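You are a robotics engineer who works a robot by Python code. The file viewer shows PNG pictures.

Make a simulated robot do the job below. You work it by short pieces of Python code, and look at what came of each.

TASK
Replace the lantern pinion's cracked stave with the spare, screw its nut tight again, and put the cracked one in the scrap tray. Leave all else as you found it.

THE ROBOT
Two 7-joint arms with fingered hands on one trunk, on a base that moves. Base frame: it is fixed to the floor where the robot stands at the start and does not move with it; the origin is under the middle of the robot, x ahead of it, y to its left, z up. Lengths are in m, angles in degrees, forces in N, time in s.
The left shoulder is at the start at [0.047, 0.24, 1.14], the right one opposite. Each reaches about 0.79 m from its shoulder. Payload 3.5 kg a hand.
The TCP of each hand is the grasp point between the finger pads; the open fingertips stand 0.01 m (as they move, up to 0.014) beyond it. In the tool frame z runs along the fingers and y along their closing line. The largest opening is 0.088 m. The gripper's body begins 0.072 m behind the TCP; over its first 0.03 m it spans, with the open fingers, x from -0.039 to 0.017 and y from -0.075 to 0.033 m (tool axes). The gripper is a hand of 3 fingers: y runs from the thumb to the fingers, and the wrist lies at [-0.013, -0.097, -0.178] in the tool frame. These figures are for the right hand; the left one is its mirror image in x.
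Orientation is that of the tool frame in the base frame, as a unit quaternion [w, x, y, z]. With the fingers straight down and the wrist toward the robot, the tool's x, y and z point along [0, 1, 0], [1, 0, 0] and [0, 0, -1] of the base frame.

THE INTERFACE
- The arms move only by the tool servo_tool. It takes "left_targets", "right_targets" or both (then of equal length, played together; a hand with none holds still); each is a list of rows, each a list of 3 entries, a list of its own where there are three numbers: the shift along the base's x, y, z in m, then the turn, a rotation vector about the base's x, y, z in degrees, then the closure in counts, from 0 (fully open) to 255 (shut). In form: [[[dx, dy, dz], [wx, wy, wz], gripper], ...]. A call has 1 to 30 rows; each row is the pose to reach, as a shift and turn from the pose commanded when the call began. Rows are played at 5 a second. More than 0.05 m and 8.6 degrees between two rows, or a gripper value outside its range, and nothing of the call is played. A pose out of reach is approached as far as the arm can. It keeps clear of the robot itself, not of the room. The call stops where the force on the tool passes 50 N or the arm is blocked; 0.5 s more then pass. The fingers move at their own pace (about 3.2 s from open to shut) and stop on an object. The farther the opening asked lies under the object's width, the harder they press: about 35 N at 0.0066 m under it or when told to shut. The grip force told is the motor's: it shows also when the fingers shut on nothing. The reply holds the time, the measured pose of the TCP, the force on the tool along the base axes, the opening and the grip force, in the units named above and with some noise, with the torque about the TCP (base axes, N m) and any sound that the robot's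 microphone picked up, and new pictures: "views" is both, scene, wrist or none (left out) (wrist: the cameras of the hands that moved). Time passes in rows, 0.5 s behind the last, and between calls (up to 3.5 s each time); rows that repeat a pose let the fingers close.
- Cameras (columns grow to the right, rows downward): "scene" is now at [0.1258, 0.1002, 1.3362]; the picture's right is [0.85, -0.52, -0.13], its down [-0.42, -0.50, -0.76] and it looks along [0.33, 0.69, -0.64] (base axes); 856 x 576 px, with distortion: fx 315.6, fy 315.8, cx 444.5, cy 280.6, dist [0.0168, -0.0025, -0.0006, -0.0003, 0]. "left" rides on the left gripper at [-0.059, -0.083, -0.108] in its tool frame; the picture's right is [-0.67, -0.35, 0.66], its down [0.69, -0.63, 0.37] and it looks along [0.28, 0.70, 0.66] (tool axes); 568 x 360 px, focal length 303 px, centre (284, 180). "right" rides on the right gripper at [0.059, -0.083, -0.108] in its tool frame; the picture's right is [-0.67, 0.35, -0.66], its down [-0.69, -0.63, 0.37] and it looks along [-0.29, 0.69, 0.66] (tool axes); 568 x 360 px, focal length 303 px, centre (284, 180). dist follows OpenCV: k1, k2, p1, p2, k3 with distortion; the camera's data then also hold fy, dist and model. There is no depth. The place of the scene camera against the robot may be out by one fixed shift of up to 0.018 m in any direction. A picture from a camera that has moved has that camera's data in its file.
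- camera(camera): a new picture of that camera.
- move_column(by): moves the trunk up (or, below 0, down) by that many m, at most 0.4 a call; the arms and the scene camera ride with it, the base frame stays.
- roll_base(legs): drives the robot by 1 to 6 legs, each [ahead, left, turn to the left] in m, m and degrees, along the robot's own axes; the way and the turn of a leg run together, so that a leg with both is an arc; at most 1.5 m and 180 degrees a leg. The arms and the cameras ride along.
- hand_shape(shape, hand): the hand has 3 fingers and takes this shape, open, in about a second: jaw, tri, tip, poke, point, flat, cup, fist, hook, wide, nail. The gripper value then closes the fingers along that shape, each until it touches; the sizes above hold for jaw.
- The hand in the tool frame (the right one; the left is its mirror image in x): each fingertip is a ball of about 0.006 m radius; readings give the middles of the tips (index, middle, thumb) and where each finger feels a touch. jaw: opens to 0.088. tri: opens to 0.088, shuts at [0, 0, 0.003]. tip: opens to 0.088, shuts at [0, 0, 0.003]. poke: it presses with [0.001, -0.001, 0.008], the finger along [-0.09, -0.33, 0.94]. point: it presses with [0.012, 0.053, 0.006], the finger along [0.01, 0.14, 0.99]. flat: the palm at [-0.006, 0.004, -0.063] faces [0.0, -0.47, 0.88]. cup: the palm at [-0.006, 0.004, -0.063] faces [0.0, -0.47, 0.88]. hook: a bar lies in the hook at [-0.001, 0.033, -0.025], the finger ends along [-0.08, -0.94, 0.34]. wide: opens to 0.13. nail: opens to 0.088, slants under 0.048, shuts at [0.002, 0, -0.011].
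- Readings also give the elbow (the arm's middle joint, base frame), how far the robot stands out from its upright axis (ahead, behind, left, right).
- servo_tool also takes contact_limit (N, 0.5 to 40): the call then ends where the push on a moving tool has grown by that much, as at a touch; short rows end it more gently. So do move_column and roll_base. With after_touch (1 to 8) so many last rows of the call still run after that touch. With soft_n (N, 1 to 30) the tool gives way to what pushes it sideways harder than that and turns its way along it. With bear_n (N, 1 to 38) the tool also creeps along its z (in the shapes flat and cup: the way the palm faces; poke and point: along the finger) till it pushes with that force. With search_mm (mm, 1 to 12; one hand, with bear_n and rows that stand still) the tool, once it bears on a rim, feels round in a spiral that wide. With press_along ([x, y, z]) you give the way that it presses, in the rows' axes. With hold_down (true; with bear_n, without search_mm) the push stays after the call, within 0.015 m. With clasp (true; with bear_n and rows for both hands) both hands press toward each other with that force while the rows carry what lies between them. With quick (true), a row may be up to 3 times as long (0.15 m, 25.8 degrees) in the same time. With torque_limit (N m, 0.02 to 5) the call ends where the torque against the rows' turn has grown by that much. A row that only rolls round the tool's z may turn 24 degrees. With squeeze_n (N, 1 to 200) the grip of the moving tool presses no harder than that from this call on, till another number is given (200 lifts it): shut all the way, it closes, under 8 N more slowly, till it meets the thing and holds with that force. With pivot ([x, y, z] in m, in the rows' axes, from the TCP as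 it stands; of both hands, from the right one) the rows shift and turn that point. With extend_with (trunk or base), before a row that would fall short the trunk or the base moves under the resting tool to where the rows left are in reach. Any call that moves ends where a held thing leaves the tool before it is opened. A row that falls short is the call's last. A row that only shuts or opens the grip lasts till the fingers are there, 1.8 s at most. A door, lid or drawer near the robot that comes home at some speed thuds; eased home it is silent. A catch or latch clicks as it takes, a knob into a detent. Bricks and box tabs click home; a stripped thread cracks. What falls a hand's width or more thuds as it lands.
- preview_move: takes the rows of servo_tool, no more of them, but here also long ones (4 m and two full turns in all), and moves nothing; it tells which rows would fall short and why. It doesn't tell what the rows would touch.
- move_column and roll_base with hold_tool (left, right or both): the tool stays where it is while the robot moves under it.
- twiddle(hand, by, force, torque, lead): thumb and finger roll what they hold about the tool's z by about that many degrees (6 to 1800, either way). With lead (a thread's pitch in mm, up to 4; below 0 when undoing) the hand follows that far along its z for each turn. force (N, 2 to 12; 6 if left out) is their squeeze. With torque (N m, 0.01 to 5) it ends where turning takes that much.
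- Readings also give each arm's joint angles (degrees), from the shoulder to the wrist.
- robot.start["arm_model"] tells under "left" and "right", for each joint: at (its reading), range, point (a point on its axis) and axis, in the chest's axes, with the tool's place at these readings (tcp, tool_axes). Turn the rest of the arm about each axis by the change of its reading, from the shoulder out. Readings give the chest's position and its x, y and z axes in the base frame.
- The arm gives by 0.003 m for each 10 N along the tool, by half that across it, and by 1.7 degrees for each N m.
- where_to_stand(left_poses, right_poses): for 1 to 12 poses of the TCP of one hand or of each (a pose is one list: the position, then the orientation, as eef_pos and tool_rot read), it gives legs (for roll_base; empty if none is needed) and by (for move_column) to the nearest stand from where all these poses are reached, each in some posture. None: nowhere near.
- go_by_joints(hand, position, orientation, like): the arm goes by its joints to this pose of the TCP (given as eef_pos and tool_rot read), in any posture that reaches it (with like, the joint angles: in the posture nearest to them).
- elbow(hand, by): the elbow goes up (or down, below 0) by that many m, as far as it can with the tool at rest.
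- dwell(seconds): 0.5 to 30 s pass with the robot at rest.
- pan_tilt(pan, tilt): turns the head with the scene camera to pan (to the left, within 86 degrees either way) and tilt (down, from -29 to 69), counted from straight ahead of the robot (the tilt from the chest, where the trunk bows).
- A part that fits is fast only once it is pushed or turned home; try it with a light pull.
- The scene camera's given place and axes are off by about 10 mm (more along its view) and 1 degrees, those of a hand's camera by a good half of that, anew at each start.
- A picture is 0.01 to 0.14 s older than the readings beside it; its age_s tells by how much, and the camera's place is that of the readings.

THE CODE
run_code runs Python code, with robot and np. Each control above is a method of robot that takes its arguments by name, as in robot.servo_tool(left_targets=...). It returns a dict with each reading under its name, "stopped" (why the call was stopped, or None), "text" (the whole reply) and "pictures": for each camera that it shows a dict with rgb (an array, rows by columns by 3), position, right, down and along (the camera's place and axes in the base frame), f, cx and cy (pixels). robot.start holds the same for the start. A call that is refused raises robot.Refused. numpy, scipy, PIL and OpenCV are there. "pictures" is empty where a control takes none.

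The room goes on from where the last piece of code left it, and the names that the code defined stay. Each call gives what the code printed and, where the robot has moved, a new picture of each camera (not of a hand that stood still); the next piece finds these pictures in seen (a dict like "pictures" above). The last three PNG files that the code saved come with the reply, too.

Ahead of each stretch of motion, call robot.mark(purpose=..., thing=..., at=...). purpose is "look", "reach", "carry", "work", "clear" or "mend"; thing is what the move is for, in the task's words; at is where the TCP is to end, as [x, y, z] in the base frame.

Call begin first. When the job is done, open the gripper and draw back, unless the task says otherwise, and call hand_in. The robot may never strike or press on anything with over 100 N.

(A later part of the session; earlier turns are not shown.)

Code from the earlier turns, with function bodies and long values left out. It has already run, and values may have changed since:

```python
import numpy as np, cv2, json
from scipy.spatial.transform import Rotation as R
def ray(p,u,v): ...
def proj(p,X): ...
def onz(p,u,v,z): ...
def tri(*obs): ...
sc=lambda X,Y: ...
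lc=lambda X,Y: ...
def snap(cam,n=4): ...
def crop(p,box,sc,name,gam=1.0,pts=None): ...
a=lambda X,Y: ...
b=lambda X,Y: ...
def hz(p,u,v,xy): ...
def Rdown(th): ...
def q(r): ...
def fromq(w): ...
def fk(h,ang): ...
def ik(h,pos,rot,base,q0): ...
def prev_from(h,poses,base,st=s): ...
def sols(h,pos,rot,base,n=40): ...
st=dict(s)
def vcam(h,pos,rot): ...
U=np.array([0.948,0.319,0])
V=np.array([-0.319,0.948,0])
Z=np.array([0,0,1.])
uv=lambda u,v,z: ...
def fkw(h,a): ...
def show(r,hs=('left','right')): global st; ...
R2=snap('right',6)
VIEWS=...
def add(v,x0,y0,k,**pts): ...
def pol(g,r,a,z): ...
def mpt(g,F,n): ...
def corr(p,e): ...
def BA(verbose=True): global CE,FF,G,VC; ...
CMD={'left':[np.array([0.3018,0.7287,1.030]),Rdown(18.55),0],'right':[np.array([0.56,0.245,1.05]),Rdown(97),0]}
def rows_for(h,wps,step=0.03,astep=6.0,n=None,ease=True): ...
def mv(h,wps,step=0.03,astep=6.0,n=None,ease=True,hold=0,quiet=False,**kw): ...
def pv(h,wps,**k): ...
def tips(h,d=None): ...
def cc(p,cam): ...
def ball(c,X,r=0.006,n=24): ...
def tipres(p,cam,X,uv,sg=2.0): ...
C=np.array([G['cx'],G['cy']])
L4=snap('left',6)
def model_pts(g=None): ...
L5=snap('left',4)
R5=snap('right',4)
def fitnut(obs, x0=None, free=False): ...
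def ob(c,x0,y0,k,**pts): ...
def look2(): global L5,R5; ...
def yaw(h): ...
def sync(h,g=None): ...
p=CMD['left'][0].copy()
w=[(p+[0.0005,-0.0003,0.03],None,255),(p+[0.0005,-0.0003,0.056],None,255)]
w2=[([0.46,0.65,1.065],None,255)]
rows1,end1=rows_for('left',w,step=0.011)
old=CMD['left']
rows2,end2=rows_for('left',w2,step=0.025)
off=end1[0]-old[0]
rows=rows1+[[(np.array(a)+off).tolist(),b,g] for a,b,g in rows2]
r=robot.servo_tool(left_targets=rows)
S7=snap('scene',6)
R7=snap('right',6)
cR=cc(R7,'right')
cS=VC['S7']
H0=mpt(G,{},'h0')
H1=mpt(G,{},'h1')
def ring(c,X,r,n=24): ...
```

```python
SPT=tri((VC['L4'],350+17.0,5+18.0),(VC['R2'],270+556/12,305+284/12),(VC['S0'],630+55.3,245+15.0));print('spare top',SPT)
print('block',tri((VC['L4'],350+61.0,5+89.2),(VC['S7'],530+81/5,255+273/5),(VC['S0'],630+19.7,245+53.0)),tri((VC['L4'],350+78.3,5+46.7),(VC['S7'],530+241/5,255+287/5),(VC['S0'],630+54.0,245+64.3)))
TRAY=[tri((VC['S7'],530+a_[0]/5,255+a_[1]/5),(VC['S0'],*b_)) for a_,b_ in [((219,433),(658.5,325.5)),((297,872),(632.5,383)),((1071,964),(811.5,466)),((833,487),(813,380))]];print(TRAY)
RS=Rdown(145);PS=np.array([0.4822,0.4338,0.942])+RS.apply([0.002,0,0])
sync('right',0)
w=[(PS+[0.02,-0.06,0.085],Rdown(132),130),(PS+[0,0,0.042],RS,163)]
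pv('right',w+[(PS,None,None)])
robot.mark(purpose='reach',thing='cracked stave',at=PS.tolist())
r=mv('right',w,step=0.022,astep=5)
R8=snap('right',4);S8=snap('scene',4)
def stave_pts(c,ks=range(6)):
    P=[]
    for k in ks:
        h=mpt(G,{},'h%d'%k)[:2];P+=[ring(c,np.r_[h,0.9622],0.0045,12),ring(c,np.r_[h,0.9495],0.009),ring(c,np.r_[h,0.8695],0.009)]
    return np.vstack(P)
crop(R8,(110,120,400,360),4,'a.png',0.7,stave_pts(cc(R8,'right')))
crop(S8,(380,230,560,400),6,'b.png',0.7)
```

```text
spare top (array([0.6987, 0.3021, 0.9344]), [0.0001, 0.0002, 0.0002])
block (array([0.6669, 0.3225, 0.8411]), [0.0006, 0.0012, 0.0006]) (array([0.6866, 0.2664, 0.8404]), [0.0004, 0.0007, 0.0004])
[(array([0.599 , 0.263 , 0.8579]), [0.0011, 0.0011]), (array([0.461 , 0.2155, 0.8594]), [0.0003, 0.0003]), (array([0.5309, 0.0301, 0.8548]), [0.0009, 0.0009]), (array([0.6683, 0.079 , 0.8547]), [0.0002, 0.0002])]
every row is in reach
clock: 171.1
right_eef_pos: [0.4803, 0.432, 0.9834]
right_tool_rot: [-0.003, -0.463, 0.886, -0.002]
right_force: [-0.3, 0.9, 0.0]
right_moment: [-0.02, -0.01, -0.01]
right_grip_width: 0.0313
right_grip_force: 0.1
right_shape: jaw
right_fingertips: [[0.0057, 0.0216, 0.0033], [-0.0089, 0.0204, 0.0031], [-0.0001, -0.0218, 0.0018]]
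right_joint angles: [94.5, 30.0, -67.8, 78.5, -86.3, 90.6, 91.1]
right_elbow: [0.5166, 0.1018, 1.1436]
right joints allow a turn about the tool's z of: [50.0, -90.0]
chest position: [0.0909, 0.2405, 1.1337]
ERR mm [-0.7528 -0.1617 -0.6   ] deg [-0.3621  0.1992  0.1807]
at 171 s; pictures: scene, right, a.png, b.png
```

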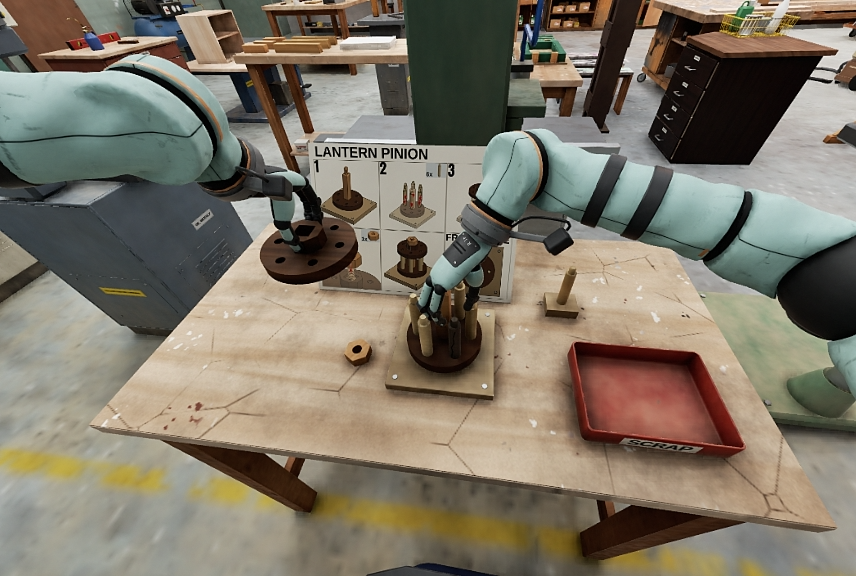

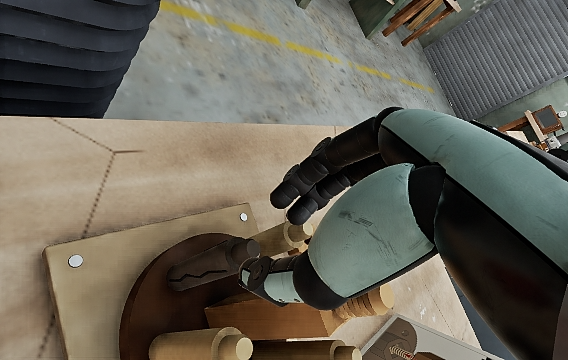

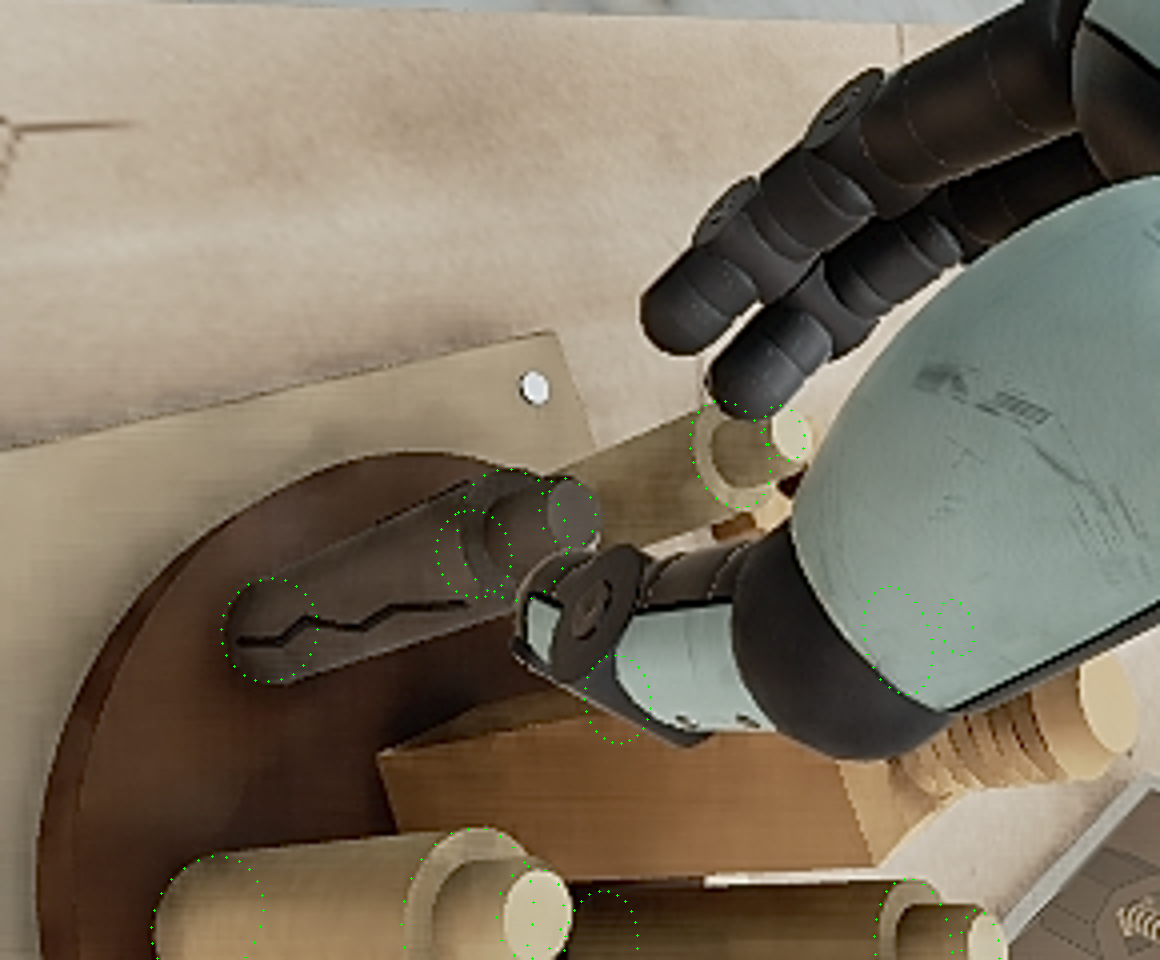

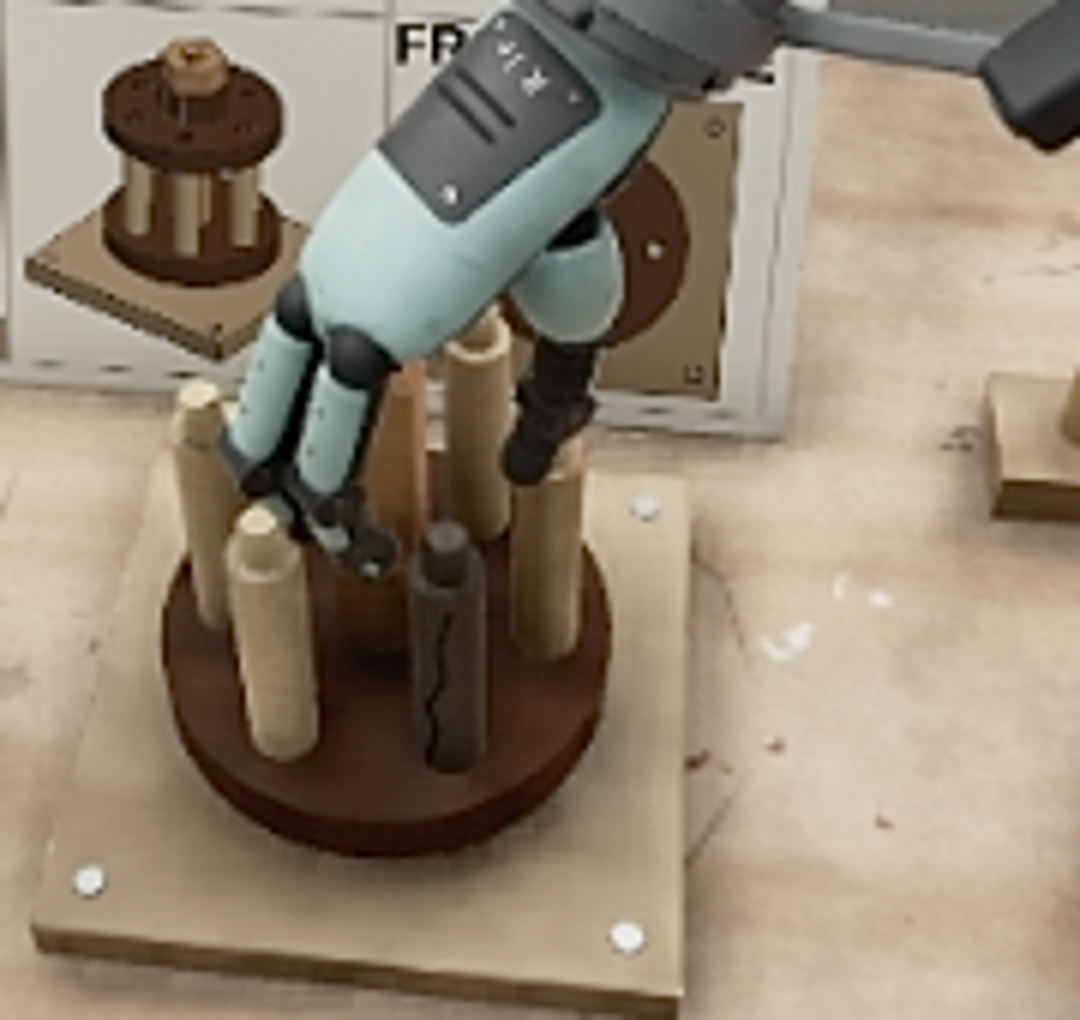

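```python
def half_sync(h,f=0.6):
    CMD[h][0]=CMD[h][0]+f*(np.array(st[h+'_eef_pos'])-CMD[h][0])
half_sync('right')
r=mv('right',[(PS,RS,163)],n=9,contact_limit=3)
if not r['stopped']:
    r=robot.servo_tool(right_targets=[[[0,0,0],[0,0,0],255]]*3,squeeze_n=9);CMD['right'][2]=255;show(r,('right',))
R9=snap('right',4);S9=snap('scene',4)
crop(R9,(90,120,380,360),4,'a.png',0.7,stave_pts(cc(R9,'right')))
crop(S9,(380,230,560,400),6,'b.png',0.7)
```

```text
clock: 173.3
right_eef_pos: [0.4823, 0.4321, 0.9421]
right_tool_rot: [-0.002, -0.463, 0.886, -0.002]
right_force: [-0.7, -0.1, -0.9]
right_moment: [0.01, -0.01, -0.04]
right_grip_width: 0.0313
right_grip_force: 0.0
right_shape: jaw
right_fingertips: [[0.0057, 0.0216, 0.0033], [-0.0089, 0.0204, 0.0031], [-0.0001, -0.0218, 0.0018]]
right_joint angles: [90.8, 28.8, -69.6, 78.0, -87.7, 87.1, 90.2]
right_elbow: [0.513, 0.1048, 1.1198]
right joints allow a turn about the tool's z of: [50.0, -90.0]
chest position: [0.0909, 0.2406, 1.1337]
ERR mm [ 1.2472 -0.0617  0.1   ] deg [-0.3092  0.0975  0.1807]
clock: 175.1
right_eef_pos: [0.4823, 0.4323, 0.9423]
right_tool_rot: [-0.002, -0.463, 0.886, -0.002]
right_force: [0.1, -0.1, -0.1]
right_mean force: [0.07, -0.2, 0.14]
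right_moment: [-0.01, -0.01, 0.0]
right_grip_width: 0.0128
right_grip_force: 6.7
right_shape: jaw
right_fingertips: [[0.0045, 0.0101, 0.0027], [-0.0087, 0.012, 0.0033], [0.0005, -0.0138, 0.0021]]
right_touch: [[0.0027, 0.006, 0.0024], [-0.0083, 0.0085, 0.0026], [-0.001, -0.009, 0.0015]]
right_joint angles: [90.8, 28.8, -69.6, 78.0, -87.7, 87.1, 90.2]
right_elbow: [0.513, 0.1048, 1.1198]
right joints allow a turn about the tool's z of: [50.0, -90.0]
chest position: [0.0909, 0.2407, 1.1337]
at 175 s; pictures: scene, right, a.png, b.png
```

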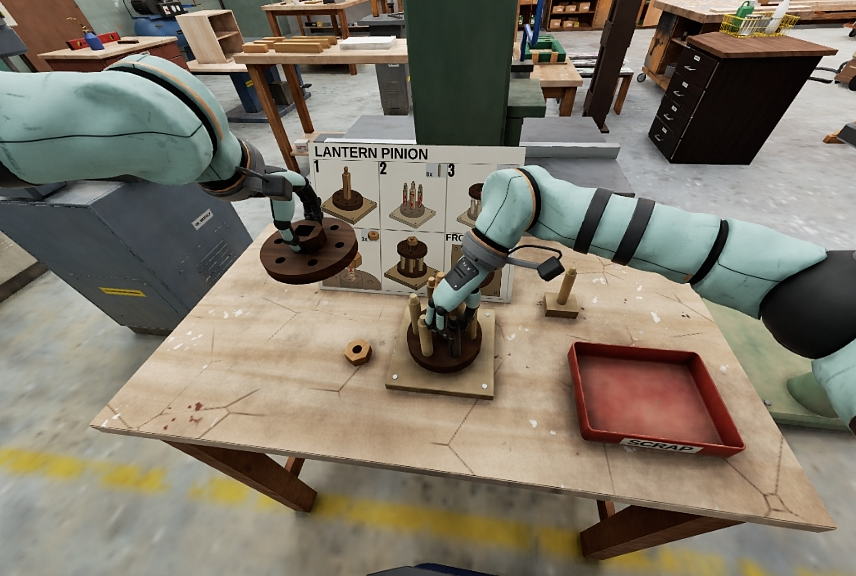

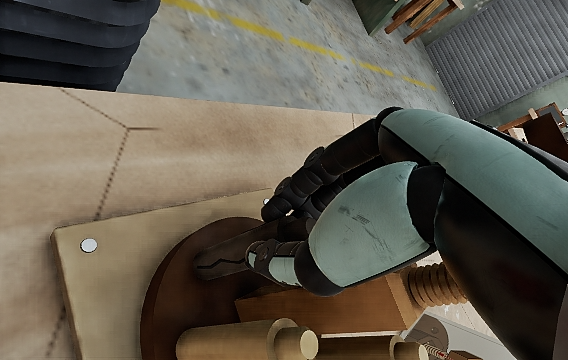

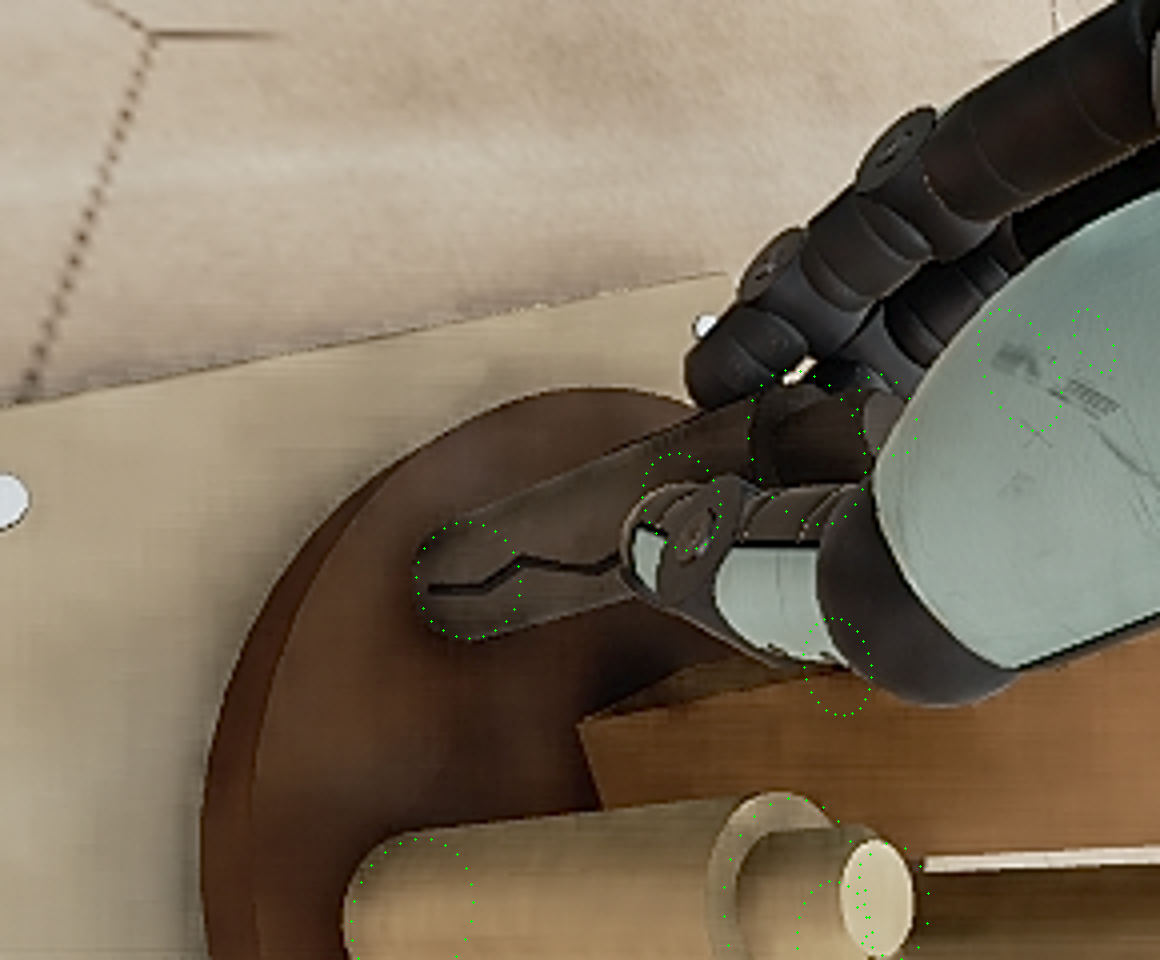

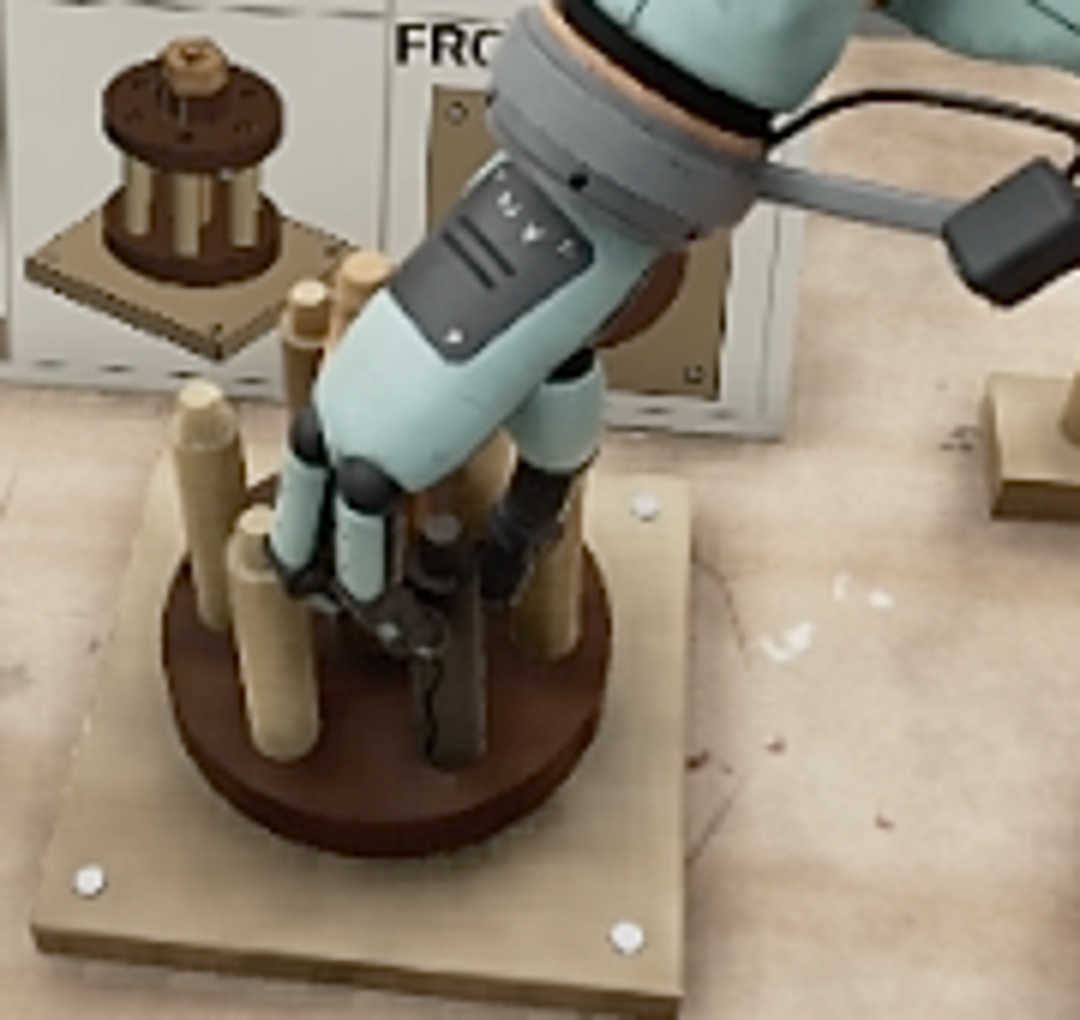

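```python
ST0=dict(pos=np.array(st['right_eef_pos']),rot=fromq(st['right_tool_rot']),R=R9)
robot.mark(purpose='carry',thing='cracked stave (to the scrap tray)',at=[0.575,0.125,0.87])
p=CMD['right'][0].copy()
r=mv('right',[(p+[0,0,0.03],None,255)],n=7,contact_limit=8)
R10=snap('right',6);S10=snap('scene',4)
ST1=dict(pos=np.array(st['right_eef_pos']),rot=fromq(st['right_tool_rot']),R=R10)
crop(R10,(140,190,340,340),6,'a.png',0.55,np.vstack([ring(cc(R10,'right'),np.r_[H0[:2],0.8695],0.006)]))
crop(S10,(380,230,560,400),6,'b.png',0.7)
```

```text
clock: 177.1
right_eef_pos: [0.4815, 0.432, 0.973]
right_tool_rot: [-0.002, -0.463, 0.886, -0.002]
right_force: [1.2, -0.4, -0.4]
right_moment: [-0.02, 0.01, 0.0]
right_grip_width: 0.0117
right_grip_force: 6.5
right_shape: jaw
right_fingertips: [[0.0048, 0.009, 0.0031], [-0.0087, 0.012, 0.0033], [0.0006, -0.0128, 0.0017]]
right_touch: [[0.0019, 0.0061, 0.0036], [-0.009, 0.0078, 0.0031], [-0.0015, -0.0088, 0.0025]]
right_joint angles: [93.6, 29.8, -68.5, 78.2, -86.5, 89.5, 90.7]
right_elbow: [0.5154, 0.1028, 1.1378]
right joints allow a turn about the tool's z of: [50.0, -90.0]
chest position: [0.0909, 0.2407, 1.1337]
ERR mm [ 0.4472 -0.1617  1.    ] deg [-0.3092  0.0975  0.1807]
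at 177 s; pictures: scene, right, a.png, b.png
```

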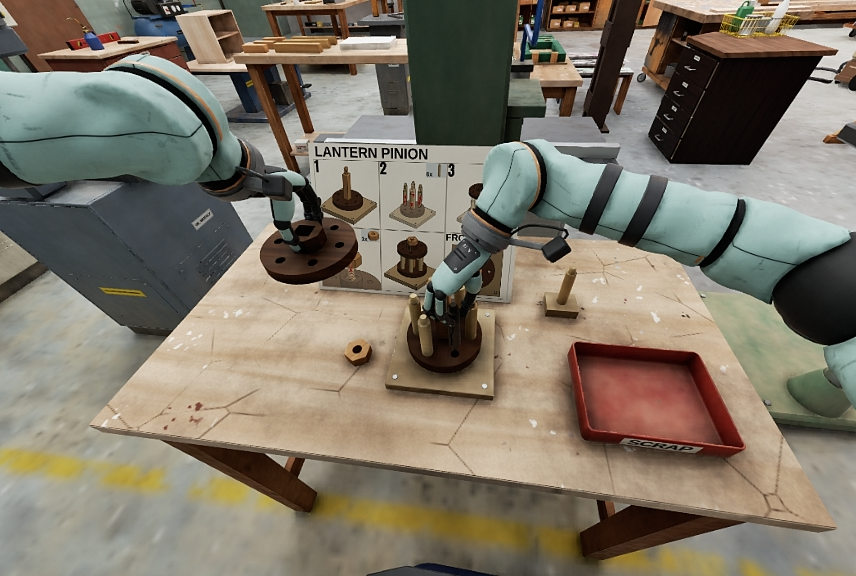

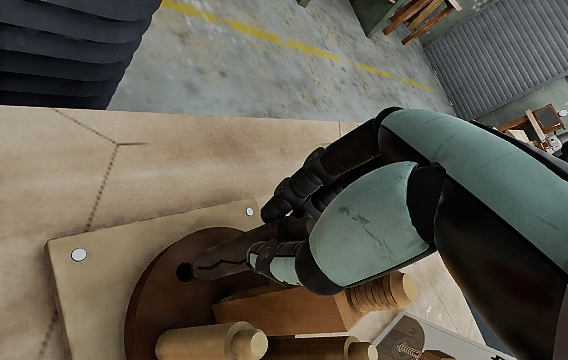

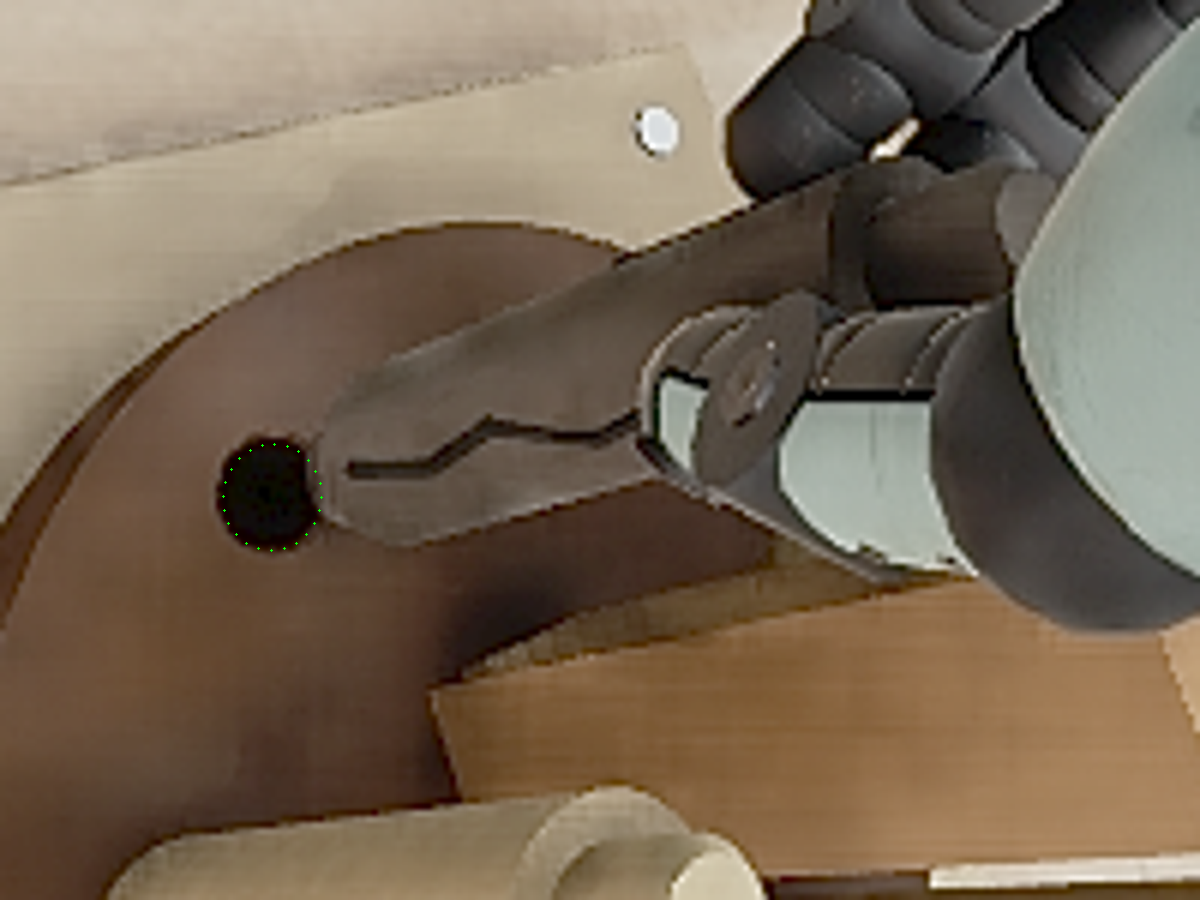

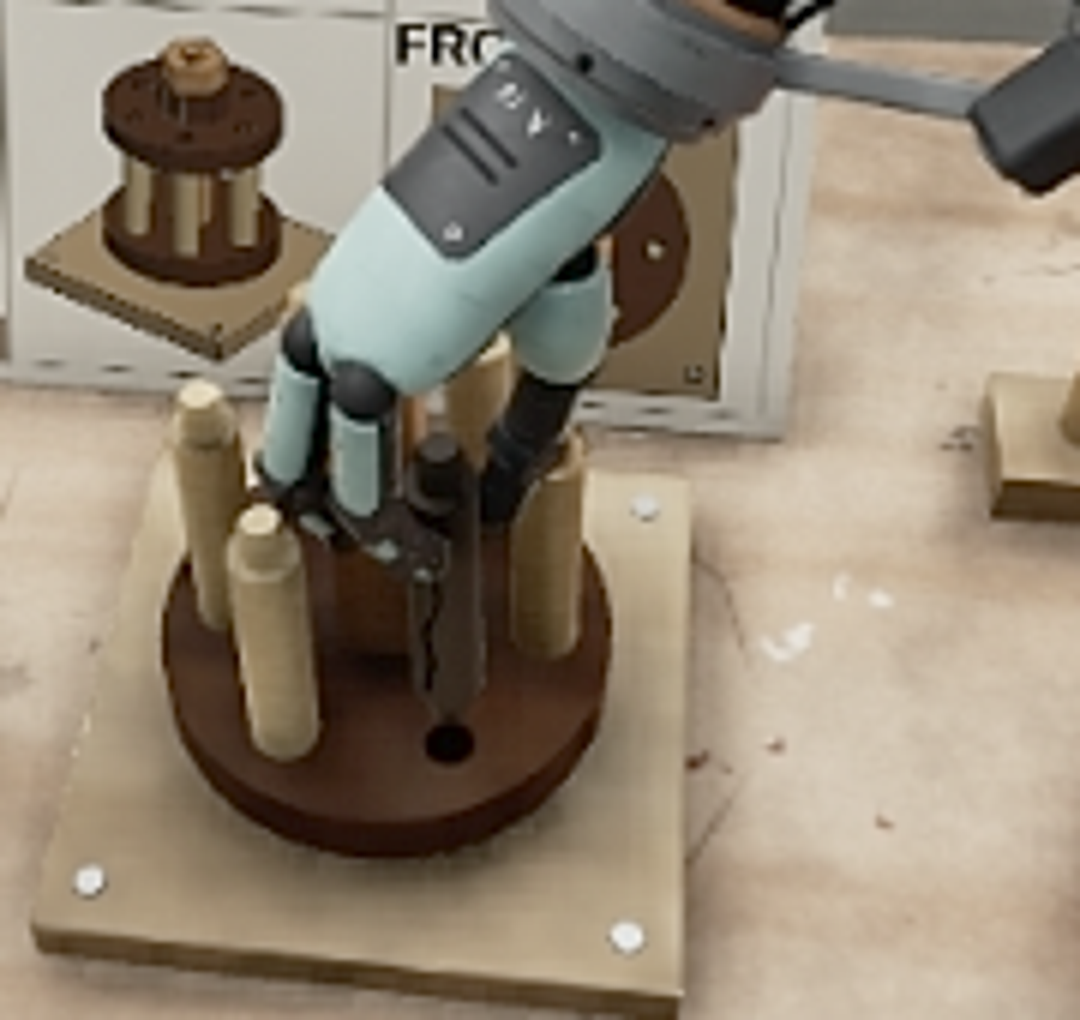

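```python
print('card corner',onz(VC['S7'],510,302,0.8204)@np.array([U,V,Z]).T)
def tilt(rot,az,ang):
    d=np.array([np.cos(np.radians(az)),np.sin(np.radians(az)),0]);return R.from_rotvec(np.cross(-Z,d)*np.radians(ang))*rot
RT=tilt(Rdown(75),150,55)
tip=uv(0.555,0.005,0.8245+0.006)
PT=tip-RT.apply([-0.002,0,0.086])
for n,pt,rad in [('tcp',[0,0,0],0),('top',[0,0,-0.02],.005),('wrist',[-0.013,-0.097,-0.178],.055),('flange',[-0.013,-0.045,-0.11],.045),('body',[-0.039,-0.075,-0.072],0),('body2',[-0.039,0.033,-0.072],0),('thumb',[-0.012,-0.045,-0.01],0),('mid',[-0.02,0.03,0.009],0),('cam',[0.059,-0.083,-0.108],.025)]:
    X=PT+RT.apply(pt);print(n,X@U,X@V,X[2]-rad)
p=CMD['right'][0].copy()
w=[(p+[-0.022,-0.034,0.006],Rdown(142),255),([0.475,0.33,0.985],Rdown(125),255),(PT+[-0.015,0.04,0.08],tilt(Rdown(85),150,35),255),(PT+[0,0,0.014],RT,255)]
pv('right',w,step=0.035,astep=6.5);print(len(rows_for('right',w,step=0.035,astep=6.5)[0]))
RSP=Rdown(95);PSP=np.array([0.6987,0.3021,0.9344-0.0202])+RSP.apply([0.002,0,0])
pv('right',w+[(PT,None,None),(PT+[0,0,0.06],tilt(Rdown(80),150,40),None),(PSP+[0,0,0.045],RSP,None),(PSP,None,None),(PSP+[0,0,0.04],None,None),([0.5,0.33,0.985],Rdown(125),255),(p+[-0.022,-0.034,0.006],Rdown(142),255),(PS,RS,None)],n=30)
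```

```text
card corner [0.7644 0.1616 0.8204]
tcp 0.6007369177093792 -0.04736252093405784 0.8814100537566625
top 0.6115741695473089 -0.059654095655782995 0.8878815824836834
wrist 0.6437069239362833 -0.23271761670886482 0.8976553593891022
flange 0.6394381317313605 -0.15190907271446547 0.8796767935118571
body 0.6146298541937664 -0.15742102781825656 0.8759482814374759
body2 0.6822915718236919 -0.07638532563407086 0.8988455936263147
thumb 0.5846912024448528 -0.0902067364211596 0.8681103899919888
mid 0.6258684778833641 -0.02421064872949963 0.8667834280216782
cam 0.5741792589261352 -0.16159116382494298 0.9474424672400903
every row is in reach
20
every row is in reach
at 177 s; pictures: scene
```

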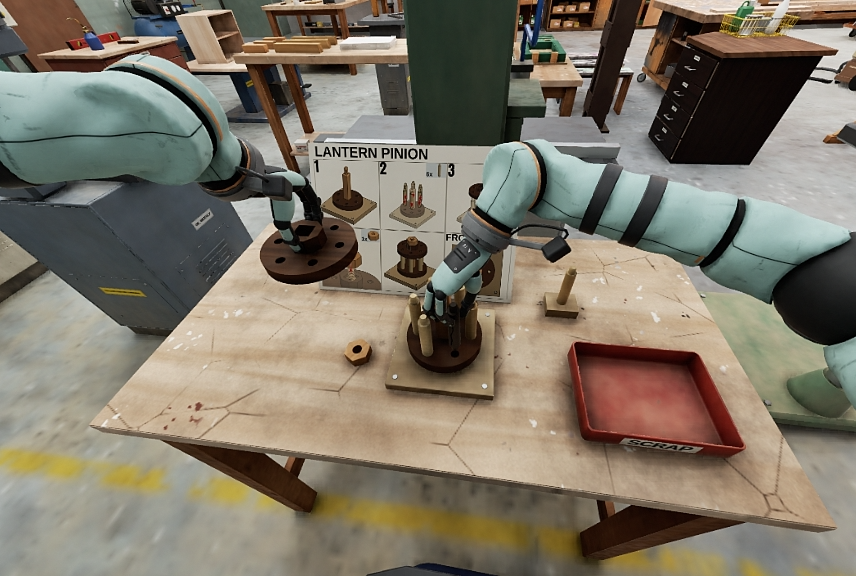

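```python
rows,_=rows_for('right',w,step=0.035,astep=6.5)
ok=True
for a_,b_,g_ in rows:
    X=CMD['right'][0]+a_+(R.from_rotvec(b_,degrees=True)*CMD['right'][1]).apply([-0.002,0,0.086]);print(np.array([X@U,X@V,X[2]]),end=' ')
    if 0.035<X@V<0.08 and X[2]<0.875: ok=False
print(ok)
if ok:
    robot.mark(purpose='carry',thing='cracked stave (to the scrap tray)',at=PT.tolist())
    r=mv('right',w,step=0.035,astep=6.5)
    if not r['stopped']: r=mv('right',[(PT+[0,0,-0.002],None,255)],n=5,contact_limit=1.5)
S11=snap('scene',4);crop(S11,(540,290,830,480),4,'a.png',0.7)
```

```text
[0.5805 0.2487 0.8885] [0.5664 0.2369 0.8912] [0.5607 0.2201 0.8937] [0.558  0.2001 0.8962] [0.5573 0.1787 0.8983] [0.5566 0.1585 0.899 ] [0.5536 0.1409 0.8987] [0.553  0.1232 0.8983] [0.5544 0.1058 0.8976] [0.5571 0.0892 0.8967] [0.5606 0.0736 0.8956] [0.564  0.0596 0.8942] [0.5667 0.0474 0.8927] [0.5682 0.0371 0.891 ] [0.567  0.0286 0.889 ] [0.564  0.0215 0.8825] [0.5613 0.0158 0.8726] [0.559  0.0112 0.8619] [0.557  0.0076 0.8522] [0.5553 0.005  0.8445] True
clock: 182.0
right_eef_pos: [0.5858, 0.146, 0.8957]
right_tool_rot: [-0.427, 0.117, 0.879, 0.176]
right_force: [1.0, 0.1, 0.2]
right_moment: [0.0, 0.01, 0.01]
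right_grip_width: 0.011
right_grip_force: 6.2
right_shape: jaw
right_fingertips: [[0.0048, 0.009, 0.0031], [-0.0091, 0.0124, 0.0047], [0.0006, -0.0128, 0.0017]]
right_touch: [[0.002, 0.0055, 0.003], [-0.0085, 0.0081, 0.0042], [-0.0026, -0.0089, 0.0028]]
right_joint angles: [48.4, 67.3, -50.8, 76.3, -53.0, 86.4, 111.5]
right_elbow: [0.4419, -0.1515, 1.0505]
right joints allow a turn about the tool's z of: [40.0, -50.0]
chest position: [0.0904, 0.2379, 1.1333]
ERR mm [ 1.4645 -0.6672  0.2899] deg [-0.1168  0.095  -0.0863]
clock: 183.5
right_eef_pos: [0.5864, 0.1455, 0.8786]
right_tool_rot: [-0.427, 0.117, 0.879, 0.176]
right_force: [0.5, -0.5, -0.1]
right_moment: [-0.05, 0.02, -0.01]
right_grip_width: 0.011
right_grip_force: 6.3
right_shape: jaw
right_fingertips: [[0.0048, 0.009, 0.0031], [-0.0091, 0.0124, 0.0047], [0.0006, -0.0128, 0.0017]]
right_touch: [[0.0023, 0.0059, 0.003], [-0.0079, 0.0078, 0.0037], [-0.0018, -0.0089, 0.0029]]
right_joint angles: [47.8, 65.7, -51.5, 74.4, -53.5, 86.6, 109.7]
right_elbow: [0.4411, -0.1493, 1.044]
right joints allow a turn about the tool's z of: [40.0, -50.0]
chest position: [0.0903, 0.2379, 1.1333]
ERR mm [ 2.0645 -1.1672 -0.8101] deg [-0.1168  0.095  -0.0863]
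at 184 s; pictures: scene, right, a.png
```

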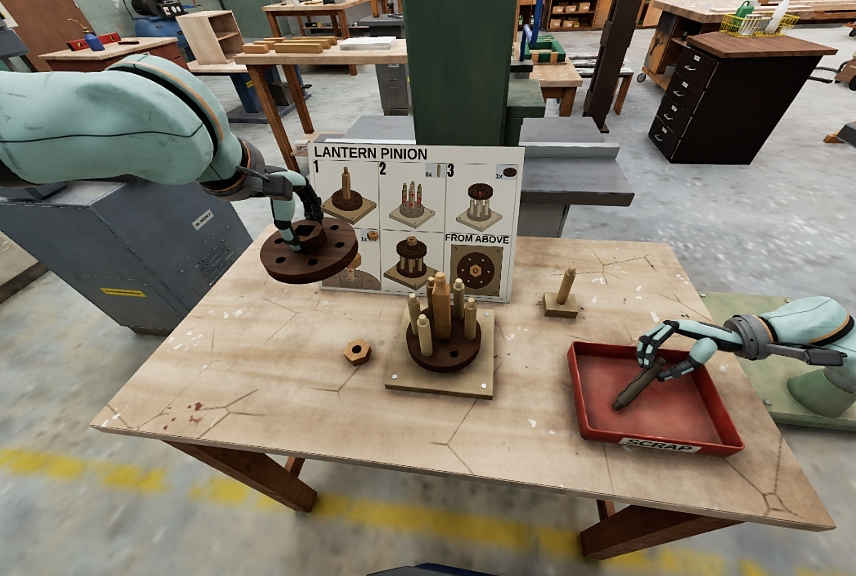

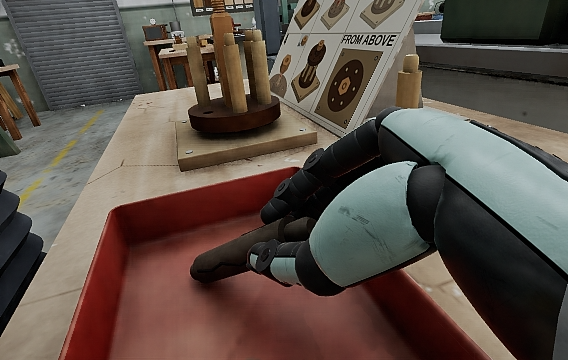

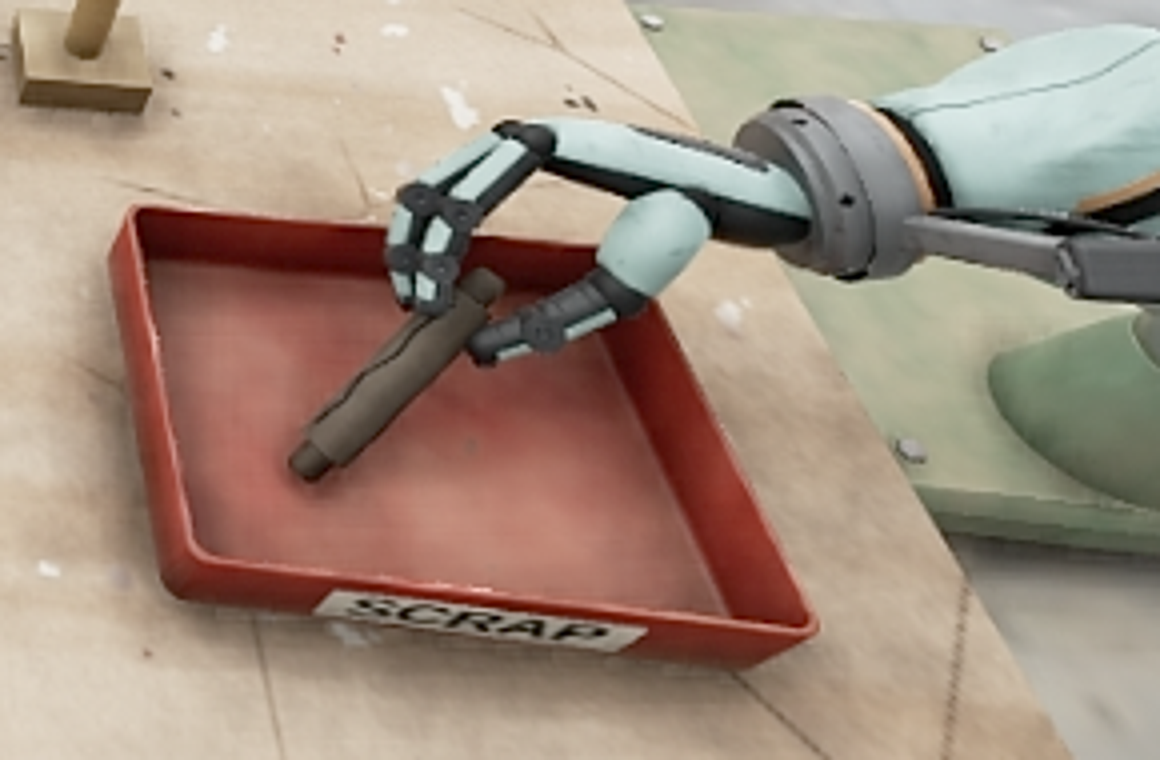

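```python
robot.mark(purpose='clear',thing='cracked stave',at=PT.tolist())
r=robot.servo_tool(right_targets=[[[0,0,0],[0,0,0],135]]);CMD['right'][2]=135;show(r,('right',))
PSP=np.array([0.6987,0.3021,0.9344-0.0202])+RSP.apply([0.0025,0.0005,0])
robot.mark(purpose='reach',thing='spare stave',at=PSP.tolist())
r=mv('right',[(PT+[0.025,0.035,0.07],tilt(Rdown(80),150,35),135),(PSP+[-0.015,-0.02,0.055],Rdown(94),140),(PSP+[0,0,0.042],RSP,150)],step=0.035,astep=6.5)
R12=snap('right',4);S12=snap('scene',4)
c=cc(R12,'right');SP=np.array([0.6987,0.3021])
crop(R12,(130,170,370,350),5,'a.png',0.7,np.vstack([ring(c,np.r_[SP,0.9344],.0045),ring(c,np.r_[SP,0.9217],.009),ring(c,np.r_[SP,0.8417],.009)]))
crop(S12,(520,220,790,470),4,'b.png',0.7)
```

```text
clock: 185.1
right_eef_pos: [0.5868, 0.1452, 0.8789]
right_tool_rot: [-0.427, 0.117, 0.879, 0.176]
right_force: [0.5, -0.6, 0.0]
right_mean force: [0.2, -0.04, -0.01]
right_moment: [0.03, 0.01, 0.01]
right_grip_width: 0.0399
right_grip_force: 0.0
right_shape: jaw
right_fingertips: [[0.0059, 0.0267, 0.0035], [-0.0089, 0.0266, 0.0029], [-0.0004, -0.0265, 0.0031]]
right_joint angles: [47.8, 65.7, -51.5, 74.3, -53.5, 86.7, 109.6]
right_elbow: [0.4411, -0.1493, 1.044]
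right joints allow a turn about the tool's z of: [40.0, -50.0]
chest position: [0.0903, 0.2379, 1.1333]
clock: 188.3
right_eef_pos: [0.6961, 0.3029, 0.957]
right_tool_rot: [-0.001, -0.043, 0.999, -0.003]
right_force: [-0.5, -0.6, -0.4]
right_moment: [0.02, 0.01, -0.01]
right_grip_width: 0.0358
right_grip_force: 0.0
right_shape: jaw
right_fingertips: [[0.0055, 0.0238, 0.003], [-0.0089, 0.0238, 0.0033], [0.0002, -0.0251, 0.0029]]
right_joint angles: [85.6, 48.7, -65.3, 65.9, -89.1, 76.9, 111.0]
right_elbow: [0.519, -0.0005, 1.1329]
right joints allow a turn about the tool's z of: [30.0, -30.0]
chest position: [0.0893, 0.2384, 1.1344]
ERR mm [-0.0659  0.5198  0.8   ] deg [-0.3485  0.0995 -0.0707]
at 188 s; pictures: scene, right, a.png, b.png
```

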